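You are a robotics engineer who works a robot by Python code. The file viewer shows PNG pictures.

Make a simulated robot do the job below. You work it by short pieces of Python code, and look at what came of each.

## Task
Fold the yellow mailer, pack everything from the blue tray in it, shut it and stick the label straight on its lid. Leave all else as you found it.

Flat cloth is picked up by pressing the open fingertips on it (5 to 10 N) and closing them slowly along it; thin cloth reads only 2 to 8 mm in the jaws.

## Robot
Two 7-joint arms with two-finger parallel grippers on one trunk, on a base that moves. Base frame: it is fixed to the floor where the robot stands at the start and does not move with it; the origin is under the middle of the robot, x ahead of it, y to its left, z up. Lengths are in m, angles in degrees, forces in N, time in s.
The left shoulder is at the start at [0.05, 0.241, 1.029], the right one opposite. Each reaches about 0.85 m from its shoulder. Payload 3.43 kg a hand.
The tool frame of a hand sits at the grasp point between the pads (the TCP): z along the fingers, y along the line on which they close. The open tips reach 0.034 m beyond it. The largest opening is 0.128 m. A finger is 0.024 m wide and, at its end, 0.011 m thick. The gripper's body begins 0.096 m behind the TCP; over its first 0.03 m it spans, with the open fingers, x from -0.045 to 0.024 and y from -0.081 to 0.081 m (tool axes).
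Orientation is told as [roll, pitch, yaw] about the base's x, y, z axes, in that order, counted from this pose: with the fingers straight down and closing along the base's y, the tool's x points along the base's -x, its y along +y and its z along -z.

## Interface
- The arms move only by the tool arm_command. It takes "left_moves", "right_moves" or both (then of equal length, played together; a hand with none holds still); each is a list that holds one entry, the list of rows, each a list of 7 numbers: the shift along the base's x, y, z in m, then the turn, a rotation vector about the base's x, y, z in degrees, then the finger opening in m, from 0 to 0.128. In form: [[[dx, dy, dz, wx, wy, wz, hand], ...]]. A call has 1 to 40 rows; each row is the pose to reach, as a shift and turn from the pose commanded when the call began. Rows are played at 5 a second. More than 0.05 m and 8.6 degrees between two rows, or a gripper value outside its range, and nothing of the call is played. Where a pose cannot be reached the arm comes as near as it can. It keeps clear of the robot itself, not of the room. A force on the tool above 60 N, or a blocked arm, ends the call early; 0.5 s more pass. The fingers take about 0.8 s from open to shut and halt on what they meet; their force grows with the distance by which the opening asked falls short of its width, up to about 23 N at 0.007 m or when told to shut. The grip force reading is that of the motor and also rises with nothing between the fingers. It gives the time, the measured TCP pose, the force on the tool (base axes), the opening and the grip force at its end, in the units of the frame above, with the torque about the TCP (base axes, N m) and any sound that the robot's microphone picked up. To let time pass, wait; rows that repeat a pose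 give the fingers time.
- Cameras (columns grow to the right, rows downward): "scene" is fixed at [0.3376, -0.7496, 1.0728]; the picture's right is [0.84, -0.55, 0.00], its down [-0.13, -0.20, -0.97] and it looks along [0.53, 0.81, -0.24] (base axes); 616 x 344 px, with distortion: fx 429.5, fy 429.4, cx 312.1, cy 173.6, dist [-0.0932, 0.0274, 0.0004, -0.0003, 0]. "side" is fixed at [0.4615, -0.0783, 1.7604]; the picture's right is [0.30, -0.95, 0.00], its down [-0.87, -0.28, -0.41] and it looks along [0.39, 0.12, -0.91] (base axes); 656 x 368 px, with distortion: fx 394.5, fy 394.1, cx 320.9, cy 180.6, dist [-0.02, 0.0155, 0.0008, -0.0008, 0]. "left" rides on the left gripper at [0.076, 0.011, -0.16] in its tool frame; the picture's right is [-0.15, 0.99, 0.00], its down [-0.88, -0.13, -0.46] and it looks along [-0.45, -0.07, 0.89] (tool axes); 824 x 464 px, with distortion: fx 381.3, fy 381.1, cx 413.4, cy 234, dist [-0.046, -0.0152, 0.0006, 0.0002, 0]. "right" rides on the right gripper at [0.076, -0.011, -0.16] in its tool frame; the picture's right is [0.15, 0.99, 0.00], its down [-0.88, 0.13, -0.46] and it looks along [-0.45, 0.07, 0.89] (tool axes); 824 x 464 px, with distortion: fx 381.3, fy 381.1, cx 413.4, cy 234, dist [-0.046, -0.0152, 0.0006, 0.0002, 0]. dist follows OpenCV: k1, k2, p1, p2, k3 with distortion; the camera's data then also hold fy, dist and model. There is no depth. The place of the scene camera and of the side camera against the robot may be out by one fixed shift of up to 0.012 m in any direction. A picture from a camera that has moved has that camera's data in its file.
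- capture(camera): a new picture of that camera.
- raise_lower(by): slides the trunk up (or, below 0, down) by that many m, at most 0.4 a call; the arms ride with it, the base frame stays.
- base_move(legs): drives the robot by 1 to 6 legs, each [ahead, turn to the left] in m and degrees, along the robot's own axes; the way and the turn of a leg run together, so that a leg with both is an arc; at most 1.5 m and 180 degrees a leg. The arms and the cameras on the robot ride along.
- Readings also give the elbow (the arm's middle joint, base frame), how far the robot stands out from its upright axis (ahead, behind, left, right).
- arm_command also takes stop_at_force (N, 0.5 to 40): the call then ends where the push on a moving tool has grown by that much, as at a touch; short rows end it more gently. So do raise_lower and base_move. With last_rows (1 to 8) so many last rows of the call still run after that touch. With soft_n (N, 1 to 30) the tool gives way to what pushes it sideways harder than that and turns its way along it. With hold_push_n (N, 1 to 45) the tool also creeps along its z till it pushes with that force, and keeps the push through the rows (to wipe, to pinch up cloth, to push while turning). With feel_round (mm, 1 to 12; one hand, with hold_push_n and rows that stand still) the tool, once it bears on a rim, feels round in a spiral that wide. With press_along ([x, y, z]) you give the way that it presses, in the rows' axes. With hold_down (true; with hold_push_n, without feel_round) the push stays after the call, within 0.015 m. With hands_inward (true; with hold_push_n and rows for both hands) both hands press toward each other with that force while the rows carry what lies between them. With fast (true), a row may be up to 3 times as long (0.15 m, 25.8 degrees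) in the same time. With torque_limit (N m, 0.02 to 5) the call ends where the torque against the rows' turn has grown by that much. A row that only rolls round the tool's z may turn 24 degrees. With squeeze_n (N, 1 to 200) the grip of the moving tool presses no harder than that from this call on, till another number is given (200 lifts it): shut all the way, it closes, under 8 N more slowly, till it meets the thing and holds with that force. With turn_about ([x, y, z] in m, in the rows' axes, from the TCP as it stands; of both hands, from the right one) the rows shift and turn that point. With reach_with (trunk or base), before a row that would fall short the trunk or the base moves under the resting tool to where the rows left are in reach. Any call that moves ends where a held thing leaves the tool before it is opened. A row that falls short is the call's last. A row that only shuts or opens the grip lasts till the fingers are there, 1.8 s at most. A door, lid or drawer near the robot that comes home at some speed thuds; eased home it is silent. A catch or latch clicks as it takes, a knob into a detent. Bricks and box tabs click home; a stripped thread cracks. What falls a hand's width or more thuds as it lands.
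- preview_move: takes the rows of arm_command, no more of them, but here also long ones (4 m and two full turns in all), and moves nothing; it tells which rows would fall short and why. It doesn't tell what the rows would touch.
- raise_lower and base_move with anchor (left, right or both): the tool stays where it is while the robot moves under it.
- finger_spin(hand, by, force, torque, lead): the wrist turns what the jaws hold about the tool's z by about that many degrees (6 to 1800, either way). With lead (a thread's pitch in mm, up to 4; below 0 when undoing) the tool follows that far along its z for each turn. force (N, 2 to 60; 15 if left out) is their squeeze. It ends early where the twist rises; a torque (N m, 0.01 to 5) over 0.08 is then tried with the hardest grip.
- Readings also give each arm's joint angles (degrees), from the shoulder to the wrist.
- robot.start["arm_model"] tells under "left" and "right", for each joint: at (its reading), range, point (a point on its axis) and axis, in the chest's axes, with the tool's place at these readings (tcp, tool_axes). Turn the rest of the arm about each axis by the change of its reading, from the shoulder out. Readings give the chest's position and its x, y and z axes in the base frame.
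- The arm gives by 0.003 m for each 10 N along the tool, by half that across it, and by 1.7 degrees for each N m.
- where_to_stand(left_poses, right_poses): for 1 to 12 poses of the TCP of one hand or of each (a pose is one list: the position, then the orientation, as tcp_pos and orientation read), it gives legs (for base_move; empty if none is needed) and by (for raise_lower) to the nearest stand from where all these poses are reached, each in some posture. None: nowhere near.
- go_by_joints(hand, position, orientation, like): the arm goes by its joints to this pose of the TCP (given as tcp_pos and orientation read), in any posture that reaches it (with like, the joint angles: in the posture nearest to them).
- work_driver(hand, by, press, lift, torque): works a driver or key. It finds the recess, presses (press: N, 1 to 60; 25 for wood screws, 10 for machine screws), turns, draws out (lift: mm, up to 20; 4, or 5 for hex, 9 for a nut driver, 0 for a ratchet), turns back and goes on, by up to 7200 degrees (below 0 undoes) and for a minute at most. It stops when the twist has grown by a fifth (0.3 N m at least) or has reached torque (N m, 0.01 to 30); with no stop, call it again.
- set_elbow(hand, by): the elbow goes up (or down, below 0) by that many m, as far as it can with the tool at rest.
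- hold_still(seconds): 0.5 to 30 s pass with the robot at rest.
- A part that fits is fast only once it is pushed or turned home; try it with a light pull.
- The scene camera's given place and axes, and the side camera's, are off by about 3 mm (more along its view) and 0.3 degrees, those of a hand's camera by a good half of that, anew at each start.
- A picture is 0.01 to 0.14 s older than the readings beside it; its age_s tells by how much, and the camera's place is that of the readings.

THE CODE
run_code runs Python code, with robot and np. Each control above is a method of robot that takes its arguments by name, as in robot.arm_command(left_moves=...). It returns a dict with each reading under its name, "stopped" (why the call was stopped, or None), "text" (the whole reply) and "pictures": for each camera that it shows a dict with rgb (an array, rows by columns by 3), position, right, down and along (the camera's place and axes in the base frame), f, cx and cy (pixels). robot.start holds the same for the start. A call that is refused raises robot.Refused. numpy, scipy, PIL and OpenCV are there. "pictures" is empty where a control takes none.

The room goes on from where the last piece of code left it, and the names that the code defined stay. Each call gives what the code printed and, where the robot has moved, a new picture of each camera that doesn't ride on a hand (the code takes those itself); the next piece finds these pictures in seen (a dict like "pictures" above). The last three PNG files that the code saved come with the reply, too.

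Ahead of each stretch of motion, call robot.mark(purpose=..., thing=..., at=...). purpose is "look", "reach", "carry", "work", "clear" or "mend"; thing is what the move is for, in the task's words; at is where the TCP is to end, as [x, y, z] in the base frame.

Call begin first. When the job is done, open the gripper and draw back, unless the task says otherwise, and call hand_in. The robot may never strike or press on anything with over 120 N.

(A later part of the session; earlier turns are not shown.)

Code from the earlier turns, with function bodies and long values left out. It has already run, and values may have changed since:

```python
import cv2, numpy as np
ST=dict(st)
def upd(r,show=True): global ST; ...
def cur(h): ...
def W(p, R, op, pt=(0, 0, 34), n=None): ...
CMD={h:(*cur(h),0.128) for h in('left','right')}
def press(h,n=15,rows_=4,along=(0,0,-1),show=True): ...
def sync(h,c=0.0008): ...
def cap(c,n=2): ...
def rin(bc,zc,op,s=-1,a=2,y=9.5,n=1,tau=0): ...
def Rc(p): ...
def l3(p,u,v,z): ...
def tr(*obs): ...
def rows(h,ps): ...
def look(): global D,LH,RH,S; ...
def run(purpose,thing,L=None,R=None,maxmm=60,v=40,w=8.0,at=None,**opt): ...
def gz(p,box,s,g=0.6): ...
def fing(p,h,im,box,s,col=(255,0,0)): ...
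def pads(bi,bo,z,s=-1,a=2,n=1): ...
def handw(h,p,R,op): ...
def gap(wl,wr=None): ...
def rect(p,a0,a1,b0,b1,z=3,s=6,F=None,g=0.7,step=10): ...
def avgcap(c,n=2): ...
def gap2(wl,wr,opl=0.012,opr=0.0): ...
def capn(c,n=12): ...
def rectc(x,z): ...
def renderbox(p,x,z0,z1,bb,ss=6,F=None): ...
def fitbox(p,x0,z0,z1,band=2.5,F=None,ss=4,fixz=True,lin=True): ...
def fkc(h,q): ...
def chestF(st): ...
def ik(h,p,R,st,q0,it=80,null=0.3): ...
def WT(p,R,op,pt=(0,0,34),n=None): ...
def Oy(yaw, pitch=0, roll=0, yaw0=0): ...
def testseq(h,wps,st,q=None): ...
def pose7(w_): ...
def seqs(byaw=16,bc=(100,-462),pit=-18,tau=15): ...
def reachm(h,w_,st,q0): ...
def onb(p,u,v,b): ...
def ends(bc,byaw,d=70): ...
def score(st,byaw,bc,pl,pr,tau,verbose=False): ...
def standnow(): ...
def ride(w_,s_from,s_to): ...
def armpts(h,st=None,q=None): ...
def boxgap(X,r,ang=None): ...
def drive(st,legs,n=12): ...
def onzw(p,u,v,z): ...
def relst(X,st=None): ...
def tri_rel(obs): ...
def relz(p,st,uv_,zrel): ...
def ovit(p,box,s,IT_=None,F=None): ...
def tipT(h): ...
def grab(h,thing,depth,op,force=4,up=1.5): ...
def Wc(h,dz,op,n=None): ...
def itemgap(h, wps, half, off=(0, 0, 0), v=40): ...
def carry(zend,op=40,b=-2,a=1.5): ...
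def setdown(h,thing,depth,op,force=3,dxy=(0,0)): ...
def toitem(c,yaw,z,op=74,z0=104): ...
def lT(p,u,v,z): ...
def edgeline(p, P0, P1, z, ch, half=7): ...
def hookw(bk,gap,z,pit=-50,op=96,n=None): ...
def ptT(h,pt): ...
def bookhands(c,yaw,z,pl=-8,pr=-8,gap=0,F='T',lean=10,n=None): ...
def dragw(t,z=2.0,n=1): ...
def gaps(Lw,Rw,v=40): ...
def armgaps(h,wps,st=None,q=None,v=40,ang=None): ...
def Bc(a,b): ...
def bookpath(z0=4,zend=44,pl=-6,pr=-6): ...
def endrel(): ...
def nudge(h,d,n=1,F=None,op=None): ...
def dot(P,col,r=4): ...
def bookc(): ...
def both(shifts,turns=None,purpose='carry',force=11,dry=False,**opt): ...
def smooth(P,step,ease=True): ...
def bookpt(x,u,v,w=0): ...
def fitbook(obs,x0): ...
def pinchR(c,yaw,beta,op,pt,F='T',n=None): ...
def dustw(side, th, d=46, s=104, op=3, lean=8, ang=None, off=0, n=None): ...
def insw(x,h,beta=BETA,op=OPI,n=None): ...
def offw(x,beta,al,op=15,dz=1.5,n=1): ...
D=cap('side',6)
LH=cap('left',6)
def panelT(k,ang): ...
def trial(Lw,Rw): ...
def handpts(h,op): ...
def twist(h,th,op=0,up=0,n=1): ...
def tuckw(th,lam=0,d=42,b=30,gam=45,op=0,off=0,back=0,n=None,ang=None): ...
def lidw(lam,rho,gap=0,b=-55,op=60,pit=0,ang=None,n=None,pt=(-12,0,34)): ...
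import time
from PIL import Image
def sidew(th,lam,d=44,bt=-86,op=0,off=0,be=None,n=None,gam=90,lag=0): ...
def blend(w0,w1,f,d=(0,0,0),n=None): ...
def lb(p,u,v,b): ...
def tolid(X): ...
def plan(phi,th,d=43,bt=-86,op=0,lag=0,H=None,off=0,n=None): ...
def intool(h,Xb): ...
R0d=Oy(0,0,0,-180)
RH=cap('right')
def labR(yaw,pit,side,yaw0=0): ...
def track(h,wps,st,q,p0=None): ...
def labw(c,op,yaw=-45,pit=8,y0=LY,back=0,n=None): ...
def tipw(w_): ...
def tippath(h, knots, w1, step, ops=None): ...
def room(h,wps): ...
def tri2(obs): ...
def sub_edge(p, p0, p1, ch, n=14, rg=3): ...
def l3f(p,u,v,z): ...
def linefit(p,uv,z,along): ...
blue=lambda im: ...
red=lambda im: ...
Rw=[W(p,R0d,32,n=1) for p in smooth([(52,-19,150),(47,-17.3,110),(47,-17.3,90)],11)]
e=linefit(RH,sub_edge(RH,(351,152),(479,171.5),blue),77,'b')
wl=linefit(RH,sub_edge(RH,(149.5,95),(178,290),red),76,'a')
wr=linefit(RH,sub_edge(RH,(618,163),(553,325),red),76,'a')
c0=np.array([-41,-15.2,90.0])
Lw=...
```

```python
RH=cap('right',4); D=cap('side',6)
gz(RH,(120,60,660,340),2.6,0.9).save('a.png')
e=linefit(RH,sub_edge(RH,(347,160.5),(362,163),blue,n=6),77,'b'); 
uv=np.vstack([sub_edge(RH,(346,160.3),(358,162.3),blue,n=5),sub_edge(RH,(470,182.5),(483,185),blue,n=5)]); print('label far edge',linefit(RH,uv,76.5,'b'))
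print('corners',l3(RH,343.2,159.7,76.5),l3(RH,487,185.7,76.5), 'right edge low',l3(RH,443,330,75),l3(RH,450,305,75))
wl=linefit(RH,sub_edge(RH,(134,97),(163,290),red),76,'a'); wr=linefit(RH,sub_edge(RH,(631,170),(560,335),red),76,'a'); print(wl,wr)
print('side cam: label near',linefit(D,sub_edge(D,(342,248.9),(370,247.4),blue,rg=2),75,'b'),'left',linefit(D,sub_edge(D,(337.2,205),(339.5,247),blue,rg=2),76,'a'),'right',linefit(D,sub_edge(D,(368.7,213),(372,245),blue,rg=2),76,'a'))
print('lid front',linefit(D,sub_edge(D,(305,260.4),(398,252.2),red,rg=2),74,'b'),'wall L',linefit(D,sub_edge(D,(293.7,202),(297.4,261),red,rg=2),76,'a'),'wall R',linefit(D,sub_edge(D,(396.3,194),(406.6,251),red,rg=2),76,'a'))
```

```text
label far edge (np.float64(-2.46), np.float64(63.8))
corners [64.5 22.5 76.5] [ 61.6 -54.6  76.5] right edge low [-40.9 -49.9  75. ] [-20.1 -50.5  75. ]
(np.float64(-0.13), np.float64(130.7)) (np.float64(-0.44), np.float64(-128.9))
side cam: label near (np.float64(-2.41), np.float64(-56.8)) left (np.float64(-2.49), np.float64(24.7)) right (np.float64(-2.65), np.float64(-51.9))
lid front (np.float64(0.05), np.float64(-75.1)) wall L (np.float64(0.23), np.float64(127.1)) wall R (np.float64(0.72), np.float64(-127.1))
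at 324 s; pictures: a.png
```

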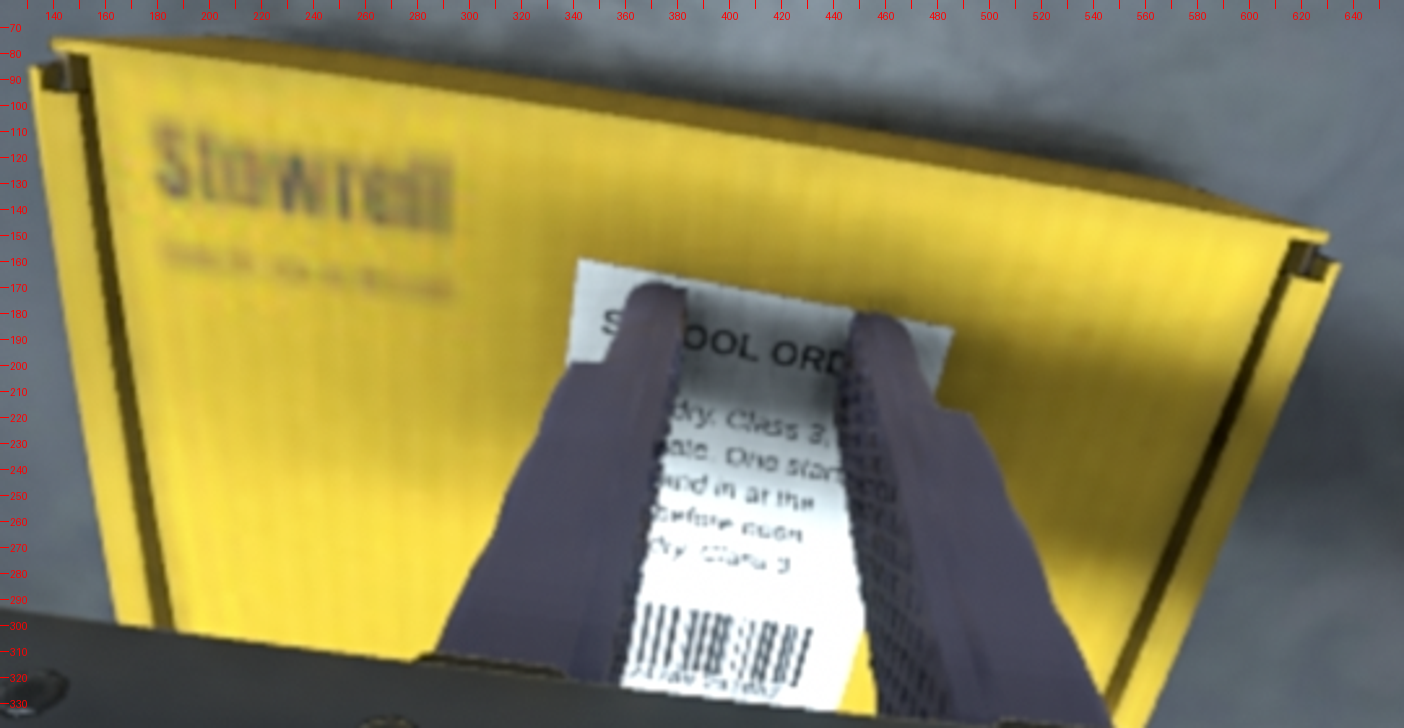

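```python
robot.mark(purpose='mend',thing='label',at=[float(x) for x in cur('right')[0]])
o=float(CMD['right'][2])
r=upd(robot.arm_command(right_moves=[[[0,0,0,0,0,float(a),o] for a in(0.5,1.2,1.9,2.5)]],hold_push_n=10,hold_down=True)); sync('right')
def labcheck():
    global RH,D
    RH=cap('right',4); D=cap('side',6)
    print('side cam: label near',linefit(D,sub_edge(D,(343,248.9),(370,247.2),blue,rg=2.5),75,'b'),'left',linefit(D,sub_edge(D,(337.4,205),(340.2,246),blue,rg=2.5),76,'a'),'right',linefit(D,sub_edge(D,(368.9,213),(372.7,244),blue,rg=2.5),76,'a'))
    print('lid front',linefit(D,sub_edge(D,(305,260.4),(398,252.2),red,rg=2),74,'b'),'wall L',linefit(D,sub_edge(D,(293.7,202),(297.4,261),red,rg=2),76,'a'),'wall R',linefit(D,sub_edge(D,(396.3,194),(406.6,251),red,rg=2),76,'a'))
    gz(RH,(120,60,660,340),2.6,0.9).save('a.png'); gz(D,(285,170,425,290),9,0.8).save('b.png')
labcheck()
```

```text
t 325.4 stopped: None
  > right joints allow a turn about the tool's z of: [90.0, -250.0]
  > stops so far: 2, the hardest at 68 N
  left tcp [-102.   203.   142.8] tip [-78.5 178.9 137.8] rpy [  81.5   -8.6 -134.3] F [ 0.1 -0.4 -0.1] M [ 0.03 -0.   -0.04] op 0.0495 0.0 q [52.6, 113.8, -102.1, 115.4, 21.7, 56.3, -45.1]
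  right tcp [ 46.7 -18.1 109.6] tip [ 46.8 -18.1  75.6] rpy [-1.000e-01  1.000e-01 -1.779e+02] F [-0.9  0.4 10.5] M [-0.15 -0.08 -0.06] op 0.0317 0.1 q [88.4, -11.9, -86.8, 64.7, -93.0, 92.3, 79.3]
side cam: label near (np.float64(-2.4), np.float64(-56.7)) left (np.float64(-2.59), np.float64(24.7)) right (np.float64(-2.62), np.float64(-51.9))
lid front (np.float64(0.05), np.float64(-75.1)) wall L (np.float64(0.23), np.float64(127.1)) wall R (np.float64(0.75), np.float64(-127.1))
at 325 s; pictures: scene, side, a.png, b.png
```

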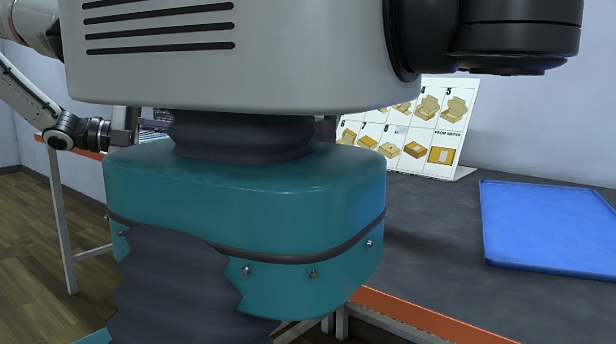

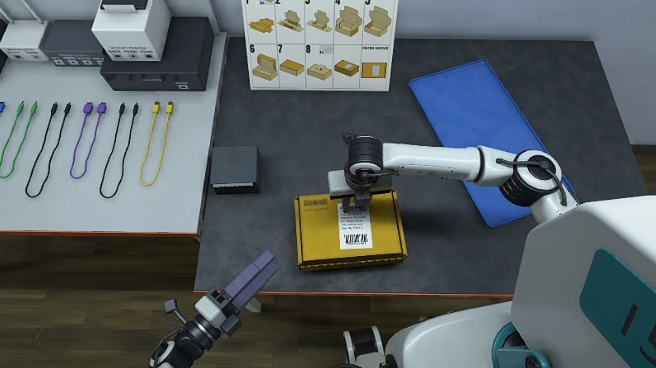

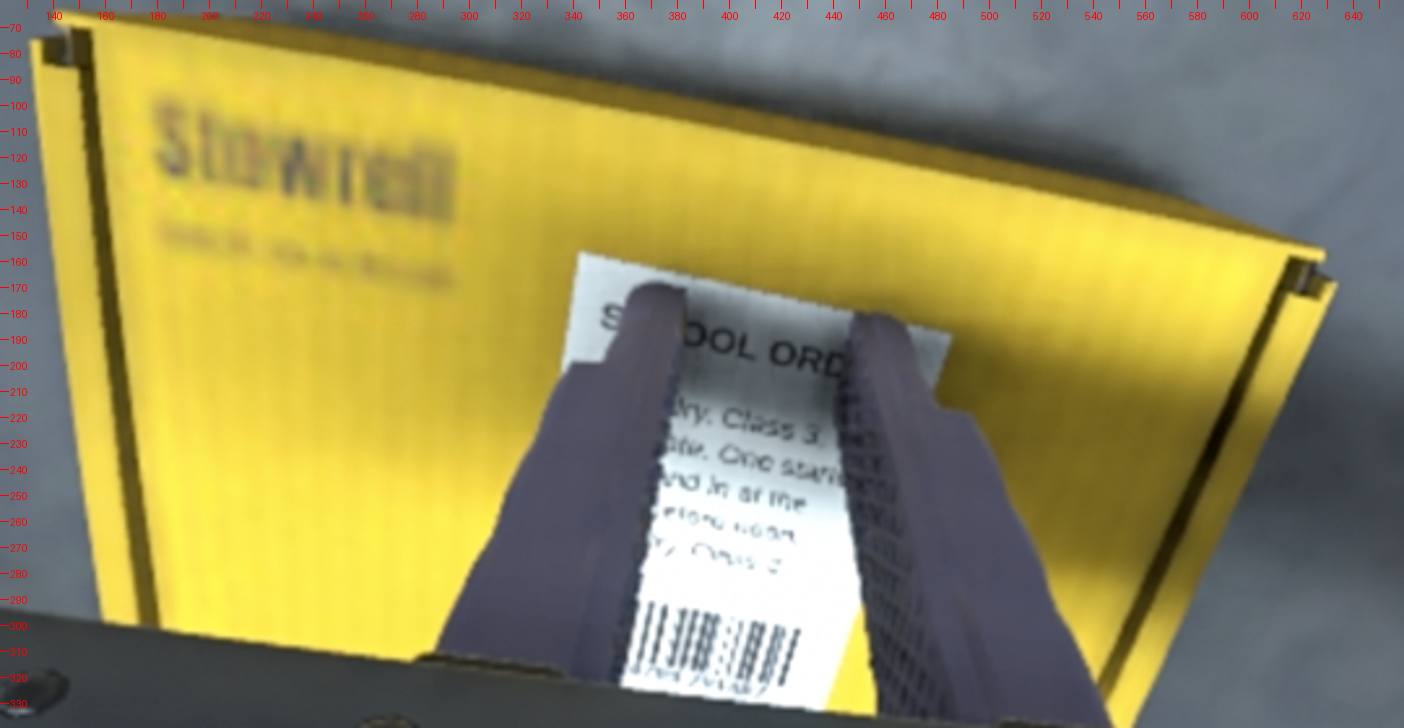

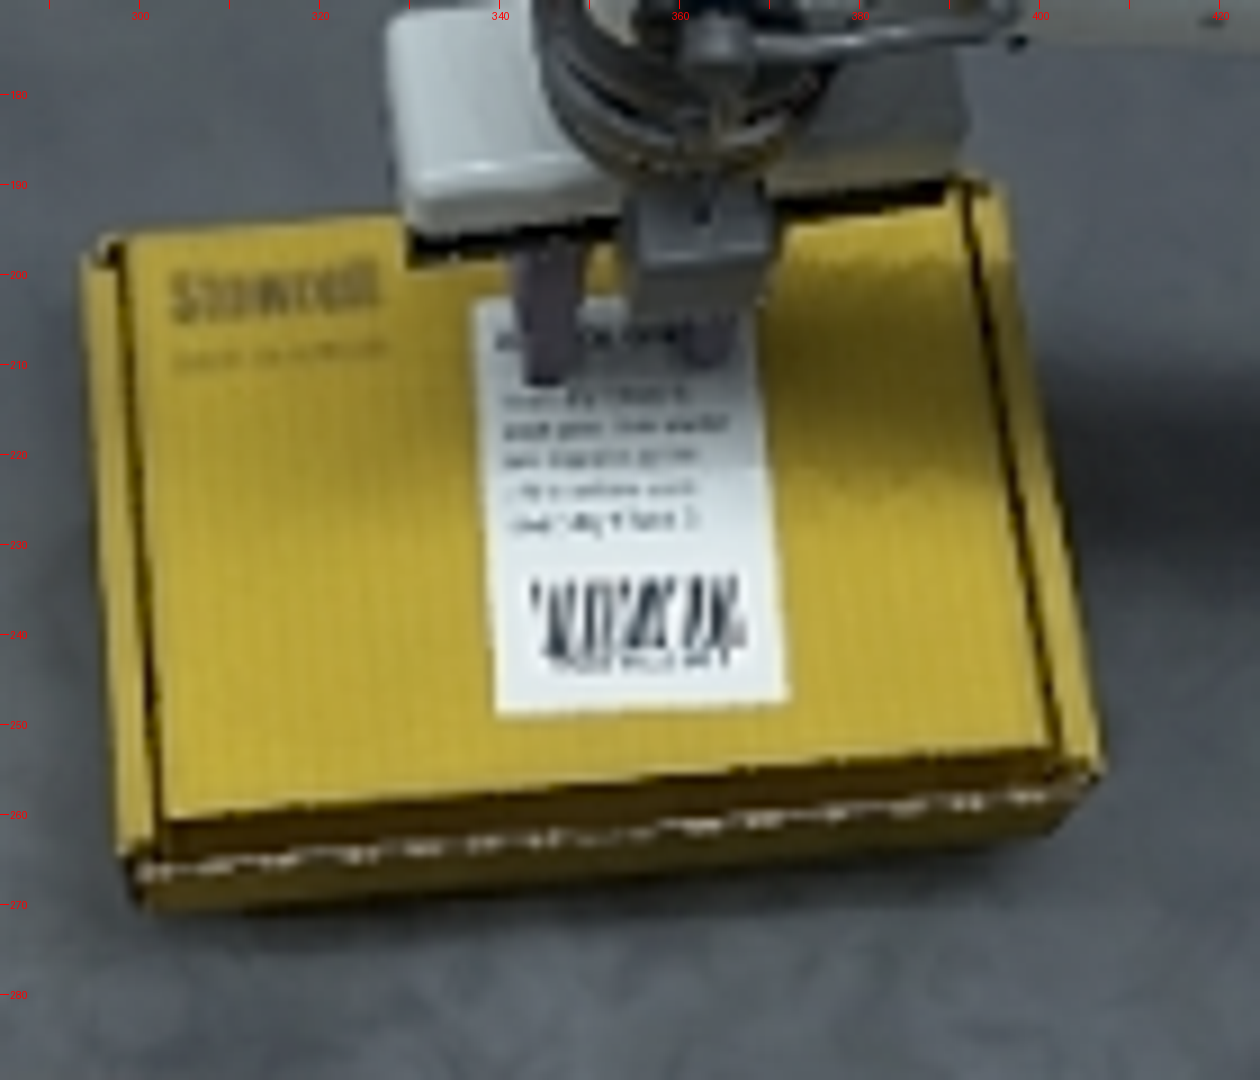

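```python
Rp=Oy(-2.0,0,0,-180)
for a0,a1,zs in[(47,20,75.0),(20,-8,74.4),(-8,-36,73.8)]:
    bb=lambda a:-16-0.042*(a-47)
    pts=[(a0,bb(a0),zs+3),(a0-6,bb(a0-6),zs+7),((a0+a1)/2,bb((a0+a1)/2),zs+8),(a1+3,bb(a1+3),zs+5.5),(a1,bb(a1),zs+2.5)]
    r=run('work','label',R=[W(p,Rp,32,n=1) for p in pts],maxmm=50)
    if r is None or r['stopped'] or abs(np.array(ST['right_contact_force'])).max()>4: print('check'); break
    robot.mark(purpose='work',thing='label',at=[float(x) for x in W((a1,bb(a1),zs),Rp,32)['p']])
    press('right',10,4)
labcheck()
```

```text
5 rows
t 326.7 stopped: None
  > right joints allow a turn about the tool's z of: [80.0, -260.0]
  > stops so far: 2, the hardest at 68 N
  left tcp [-101.5  203.1  142.6] tip [-78.  179.1 137.6] rpy [  81.5   -8.6 -134.3] F [-0.7  0.6  0.2] M [-0.01  0.    0.01] op 0.0495 0.0 q [52.6, 113.9, -102.0, 115.5, 21.7, 56.3, -45.1]
  right tcp [ 21.1 -14.2 116.2] tip [ 21.2 -14.1  82.2] rpy [-1.000e-01  2.000e-01  1.783e+02] F [-0.3  0.1  0.2] M [0.02 0.   0.05] op 0.0323 0.1 q [89.0, -11.7, -86.4, 70.3, -92.4, 93.2, 88.5]
  resync left [ 2.   1.1 -1.4] 0.16
  resync right [1.1 0.7 4.7] 0.37
t 327.7 stopped: None
  > right joints allow a turn about the tool's z of: [80.0, -260.0]
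  > stops so far: 2, the hardest at 68 N
  left tcp [-102.1  202.7  142.9] tip [-78.6 178.7 137.9] rpy [  81.5   -8.6 -134.3] F [-0.7 -0.4 -0.1] M [0.01 0.03 0.01] op 0.0495 0.1 q [52.6, 113.8, -102.1, 115.4, 21.7, 56.3, -45.2]
  right tcp [ 20.5 -14.3 109.2] tip [ 20.8 -14.3  75.2] rpy [  0.    0.5 178.4] F [-1.3 -1.4 12.8] M [-0.06 -0.17  0.01] op 0.0323 0.1 q [88.2, -11.7, -87.1, 70.3, -93.1, 92.4, 88.5]
5 rows
t 329.2 stopped: None
  > right joints allow a turn about the tool's z of: [80.0, -260.0]
  > stops so far: 2, the hardest at 68 N
  left tcp [-101.5  203.1  142.5] tip [-78.  179.1 137.5] rpy [  81.5   -8.6 -134.3] F [-0.8 -0.9 -0.7] M [ 0.   -0.02  0.03] op 0.0495 0.1 q [52.6, 113.8, -102.0, 115.5, 21.7, 56.3, -45.1]
  right tcp [-10.3 -14.9 116.8] tip [-10.7 -15.   82.8] rpy [ 1.00e-01 -6.00e-01  1.78e+02] F [0.8 0.9 0.4] M [-0.03 -0.01  0.  ] op 0.0323 0.0 q [88.6, -11.2, -86.4, 76.2, -91.7, 93.5, 94.4]
  resync right [-2.3 -1.2  5.9] 0.61
t 330.1 stopped: None
  > right joints allow a turn about the tool's z of: [80.0, -260.0]
  > stops so far: 2, the hardest at 68 N
  left tcp [-102.3  202.6  143. ] tip [-78.7 178.6 138. ] rpy [  81.5   -8.6 -134.3] F [ 0.4  0.6 -0.1] M [-0.03 -0.01  0.02] op 0.0495 0.2 q [52.6, 113.8, -102.1, 115.4, 21.7, 56.3, -45.2]
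  right tcp [-10.9 -14.7 108.9] tip [-11.2 -14.7  74.9] rpy [  0.   -0.5 178. ] F [-2.4 -0.3 10.8] M [ 0.03 -0.05  0.01] op 0.0319 0.1 q [87.8, -11.2, -87.1, 76.2, -92.3, 92.7, 94.2]
5 rows
t 331.6 stopped: None
  > right joints allow a turn about the tool's z of: [70.0, -270.0]
  > stops so far: 2, the hardest at 68 N
  left tcp [-101.6  203.   142.5] tip [-78.  179.  137.5] rpy [  81.5   -8.6 -134.3] F [-0.   0.4  0. ] M [ 0.02 -0.03 -0.01] op 0.0495 0.0 q [52.6, 113.8, -102.0, 115.5, 21.7, 56.3, -45.1]
  right tcp [-36.5 -15.2 113.2] tip [-36.5 -15.2  79.2] rpy [1.000e-01 0.000e+00 1.779e+02] F [-1.2  0.8 -0.1] M [ 0.05 -0.01 -0.03] op 0.032 0.0 q [88.5, -11.6, -86.9, 81.1, -91.9, 93.2, 99.6]
  resync right [-0.5 -2.7  2.9] 0.14
t 332.5 stopped: None
  > right joints allow a turn about the tool's z of: [70.0, -270.0]
  > stops so far: 2, the hardest at 68 N
  left tcp [-101.9  202.7  142.7] tip [-78.4 178.7 137.7] rpy [  81.5   -8.6 -134.3] F [ 1.  -0.3 -1.7] M [ 0.06  0.03 -0.01] op 0.0495 0.0 q [52.6, 113.8, -102.1, 115.4, 21.7, 56.3, -45.2]
  right tcp [-36.7 -12.9 107.5] tip [-36.6 -12.9  73.5] rpy [0.000e+00 1.000e-01 1.779e+02] F [-1.3 -1.1 12.2] M [-0.03 -0.16  0.04] op 0.032 0.0 q [87.9, -11.5, -87.5, 81.2, -92.6, 92.6, 99.7]
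side cam: label near (np.float64(-1.78), np.float64(-56.4)) left (np.float64(-3.39), np.float64(23.6)) right (np.float64(-2.15), np.float64(-53.8))
lid front (np.float64(0.06), np.float64(-75.1)) wall L (np.float64(0.16), np.float64(127.1)) wall R (np.float64(0.25), np.float64(-127.5))
at 333 s; pictures: scene, side, a.png, b.png
```

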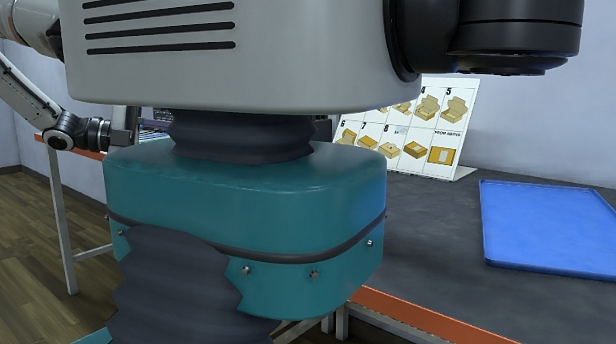

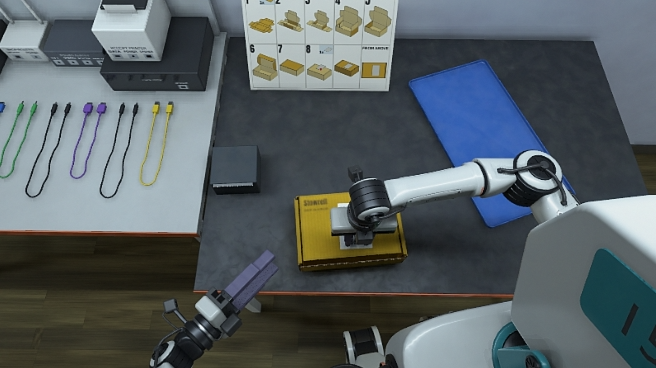

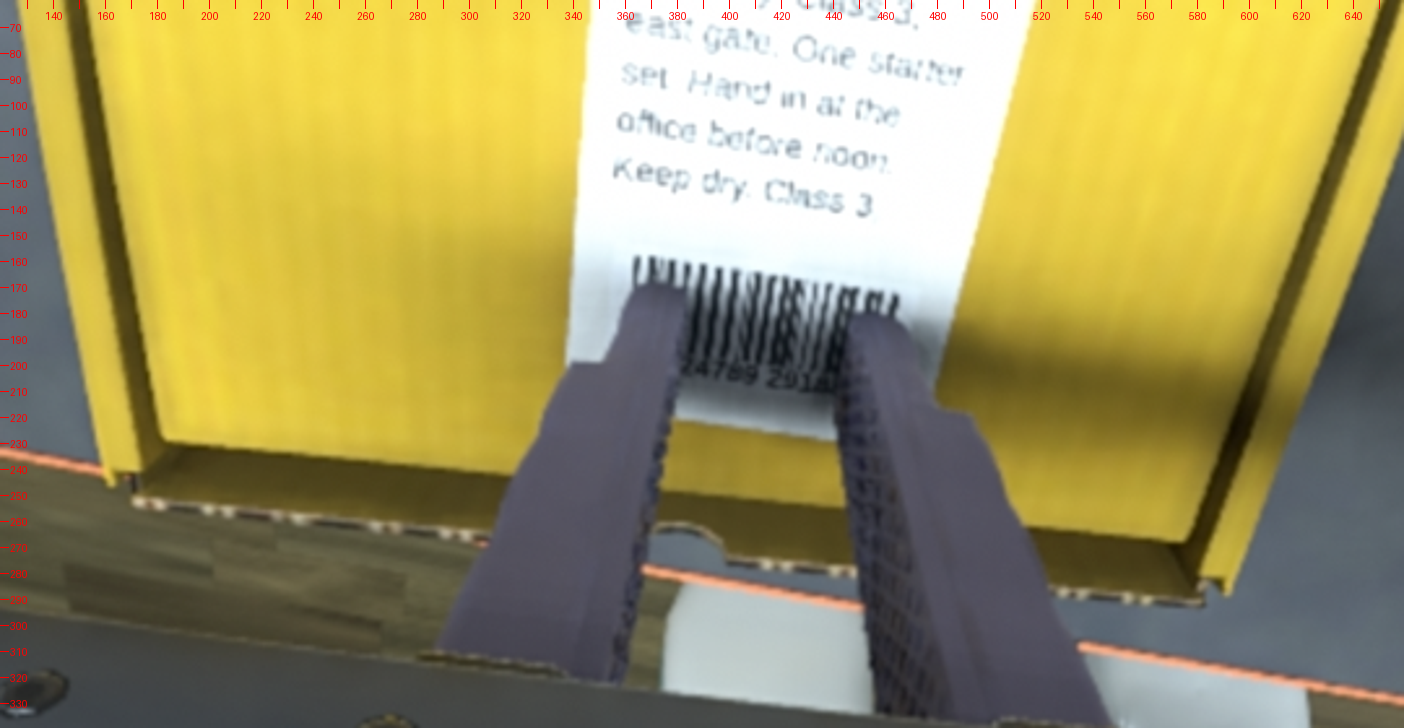

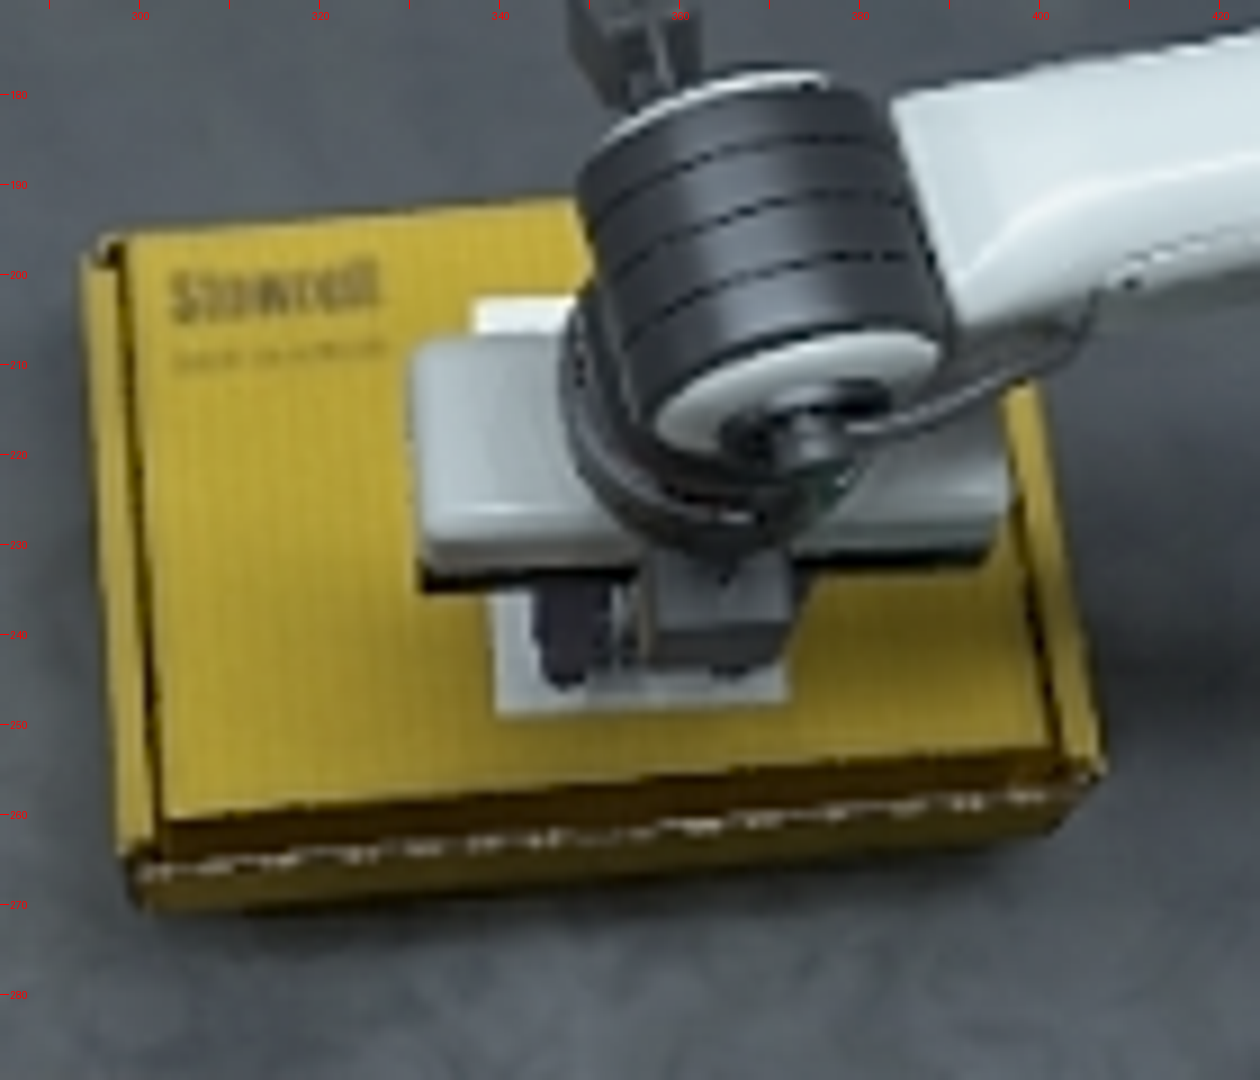

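```python
P=smooth([(-36.6,-13,70),(-35,-16,105),(-10,-80,180),(25,-170,215)],36)
Rw=[W(p,Rp,32+(70-32)*min(1,max(0,(i-1)/5)),n=1) for i,p in enumerate(P)]
print(np.round(P).tolist())
run('clear','yellow mailer',R=Rw,maxmm=260)
look(); Da=cap('side',6)
upd(robot.hold_still(seconds=3),False)
look(); D=cap('side',6); RH=cap('right',4)
print('change over 3 s',np.abs(D['rgb'][180:280,285:420].astype(float)-Da['rgb'][180:280,285:420]).max())
gz(D,(285,170,425,290),9,0.8).save('b.png'); gz(RH,(0,40,500,340),2.6,0.9).save('a.png')
```

```text
[[-36.0, -13.0, 82.0], [-35.0, -16.0, 105.0], [-30.0, -29.0, 134.0], [-20.0, -53.0, 160.0], [-10.0, -80.0, 180.0], [0.0, -106.0, 195.0], [12.0, -136.0, 207.0], [20.0, -158.0, 213.0], [25.0, -170.0, 215.0]]
9 rows
t 334.8 stopped: None
  > right joints allow a turn about the tool's z of: [120.0, -260.0]
  > stops so far: 2, the hardest at 68 N
  left tcp [-101.4  203.1  142.5] tip [-77.9 179.  137.5] rpy [  81.5   -8.6 -134.3] F [ 0.3 -0.1 -0.5] M [-0.01  0.01 -0.01] op 0.0495 0.0 q [52.6, 113.9, -102.0, 115.5, 21.7, 56.3, -45.0]
  right tcp [  24.7 -170.   254. ] tip [  24.5 -169.9  220. ] rpy [-1.000e-01 -3.000e-01  1.779e+02] F [-0.4 -0.7  0.7] M [-0.01  0.    0.03] op 0.0699 0.0 q [106.7, 16.3, -82.5, 95.0, -72.4, 100.2, 88.4]
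  resync right [-0.3  0.   5. ] 0.33
change over 3 s 15.0
at 338 s; pictures: scene, side, h.png, b.png, a.png
```

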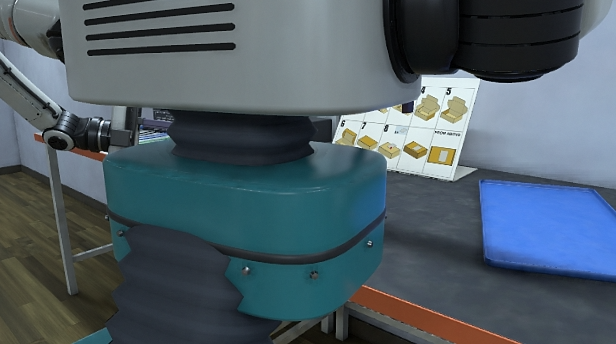

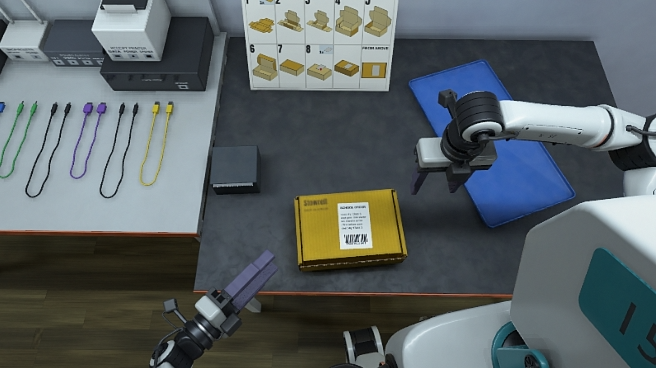

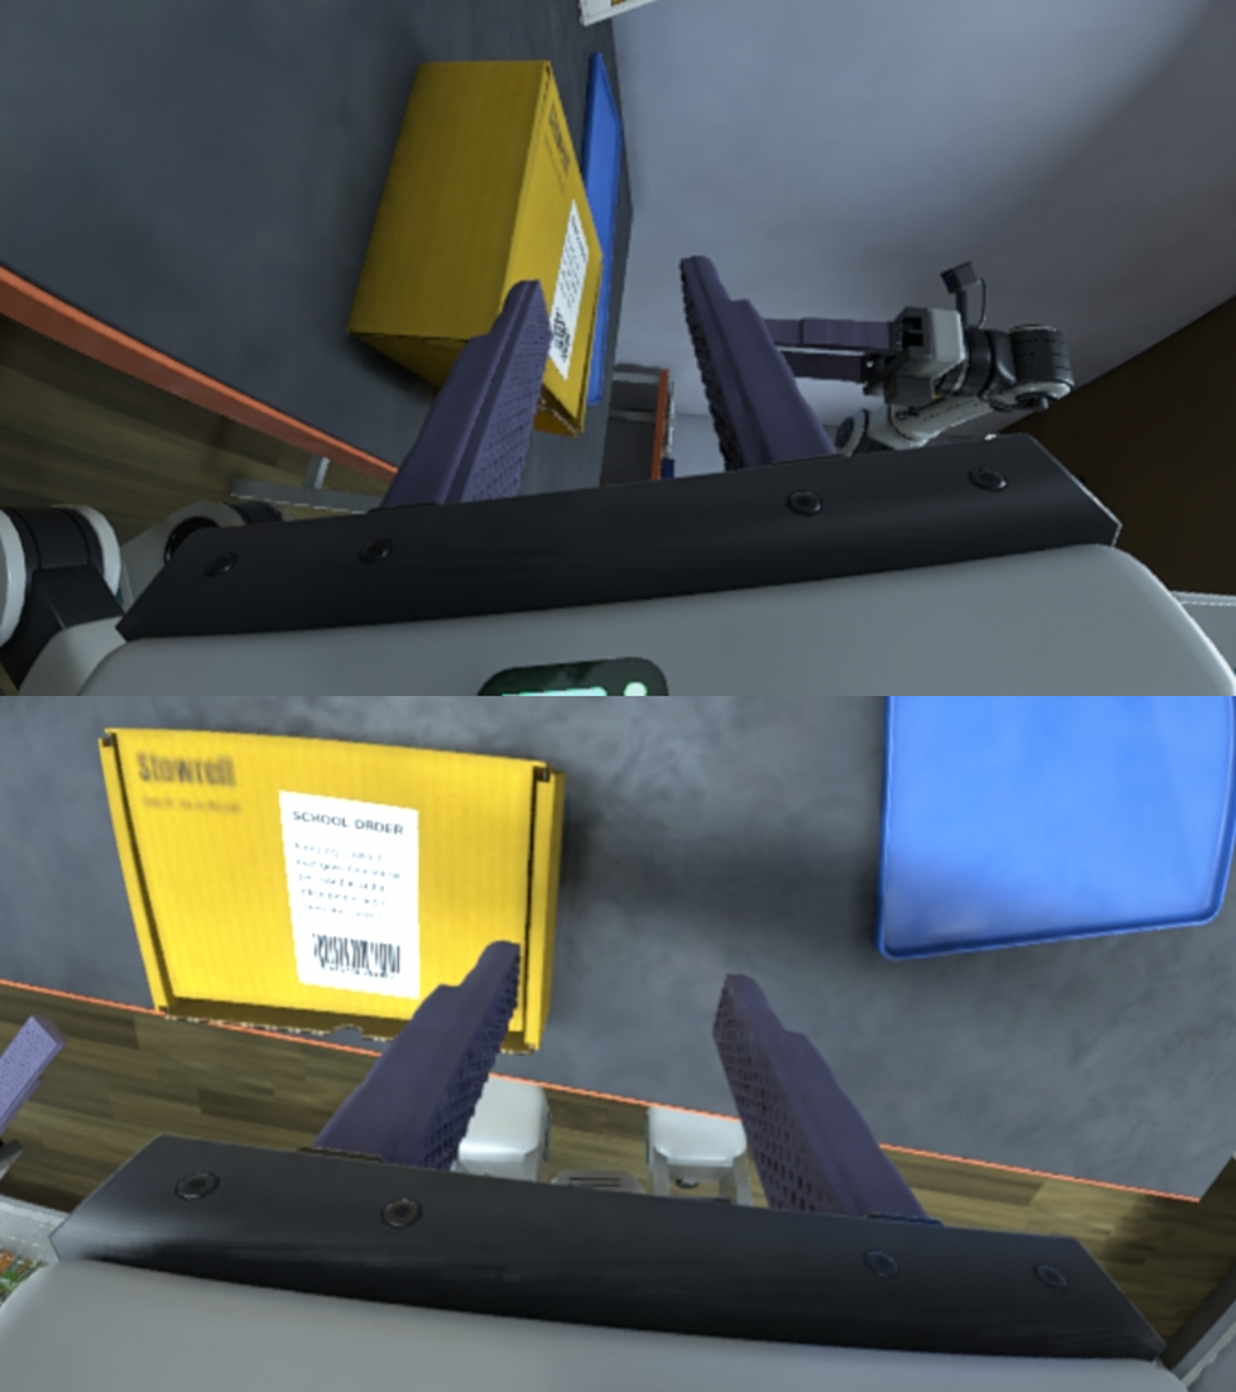

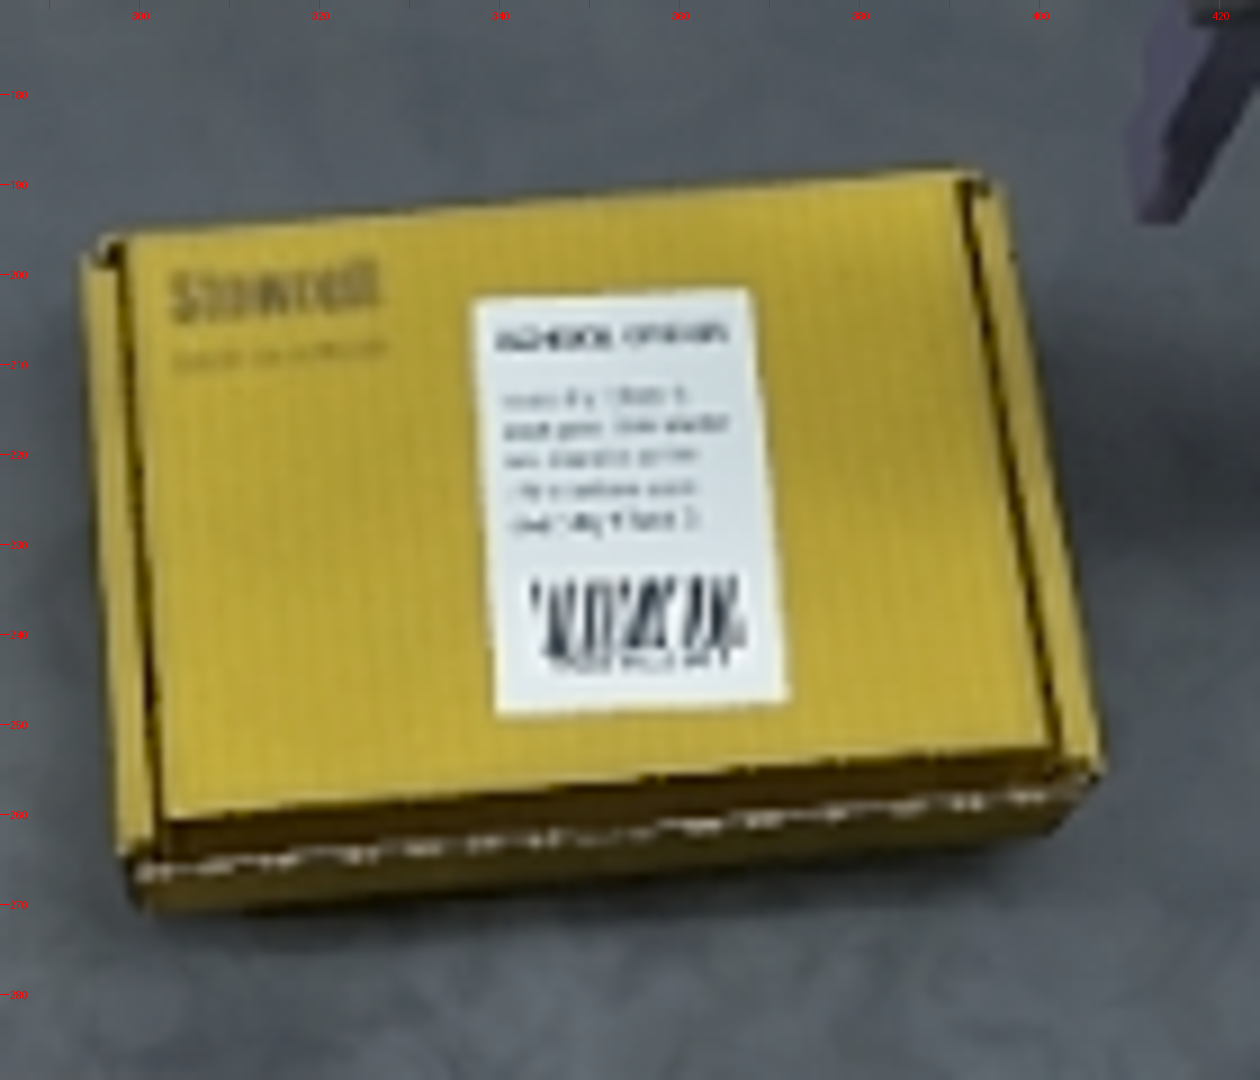

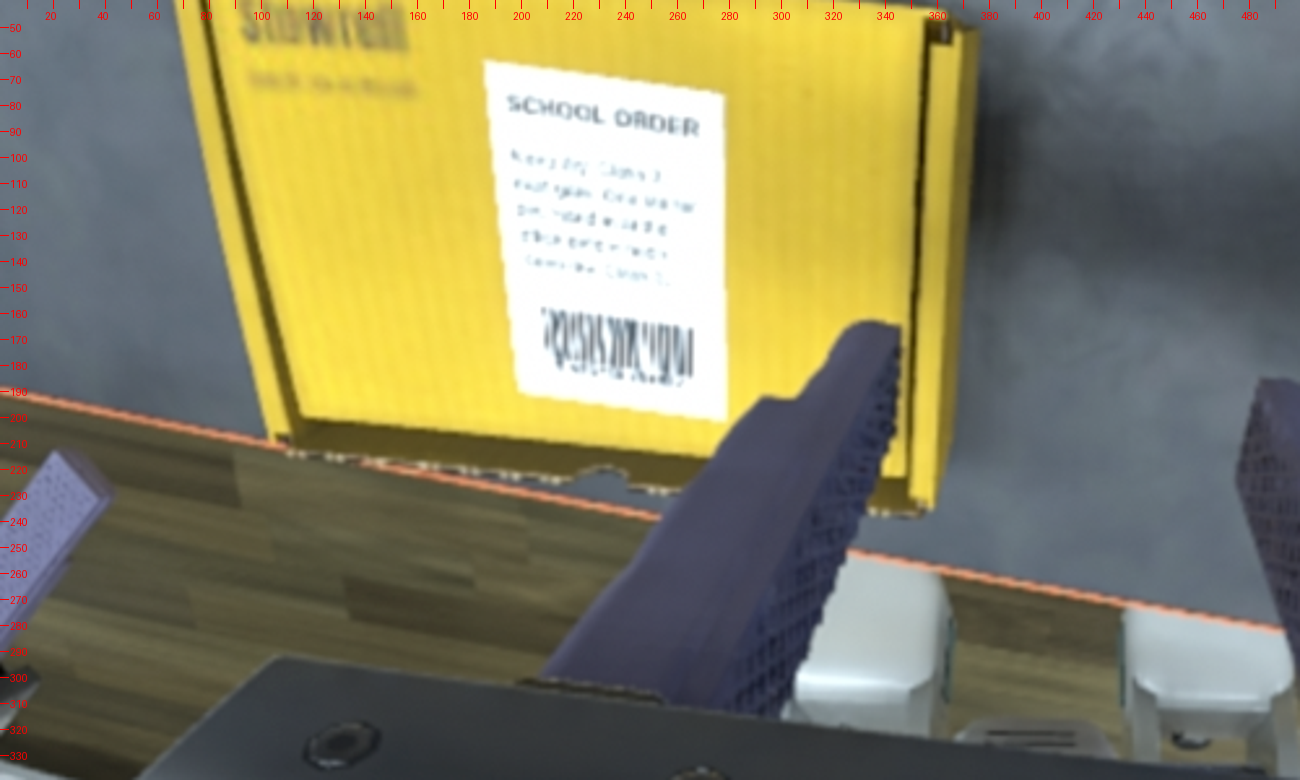

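```python
print('label edges',linefit(RH,sub_edge(RH,(190,62.8),(274,75),blue),76.5,'b'),linefit(RH,sub_edge(RH,(186.5,68),(198,185),blue),75.5,'a'),linefit(RH,sub_edge(RH,(278,80),(279,195),blue),75.5,'a'))
print('lid front',linefit(RH,sub_edge(RH,(120,200),(265,215.3),red),73.5,'b'),'front wall',l3(RH,160,217,75.5))
s0=robot.start['pictures']['side']['rgb']
Image.fromarray(np.vstack([s0,np.asarray(D['rgb']).astype(np.uint8)])).resize((1180,1324),Image.LANCZOS).save('a.png')
```

```text
label edges (np.float64(-2.69), np.float64(64.4)) (np.float64(-1.68), np.float64(26.8)) (np.float64(-1.85), np.float64(-51.0))
lid front (np.float64(-0.09), np.float64(-68.7)) front wall [-82.   72.4  75.5]
at 338 s; pictures: a.png
```

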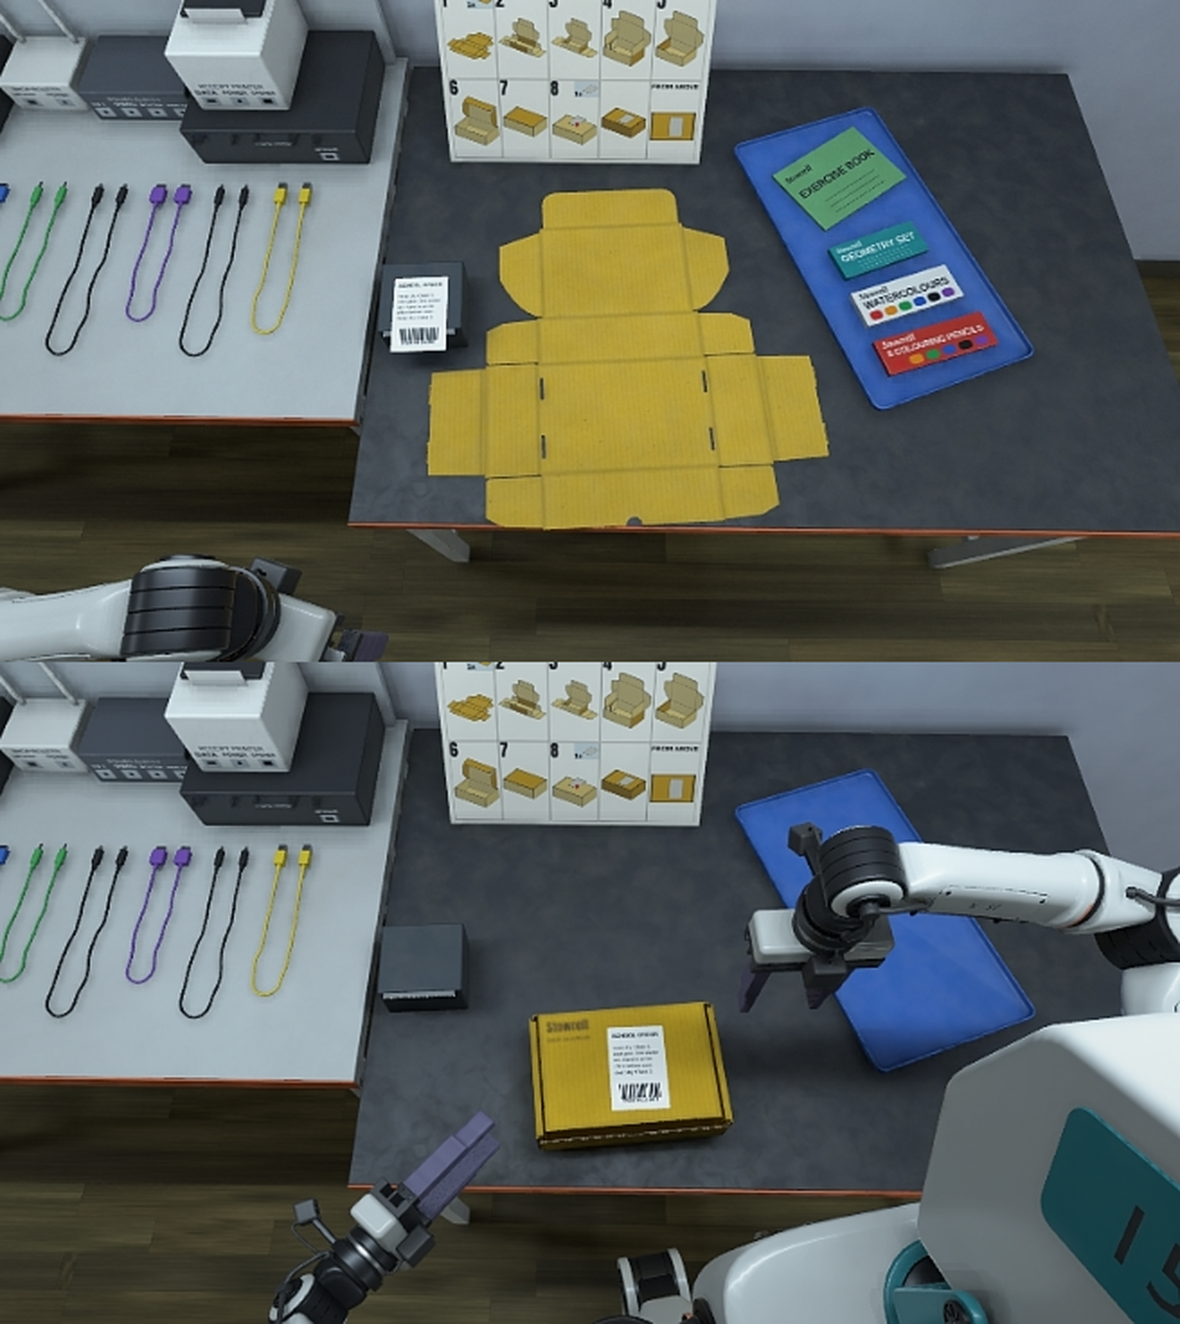

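Request:
hand_in()

```text
Handed in.
```

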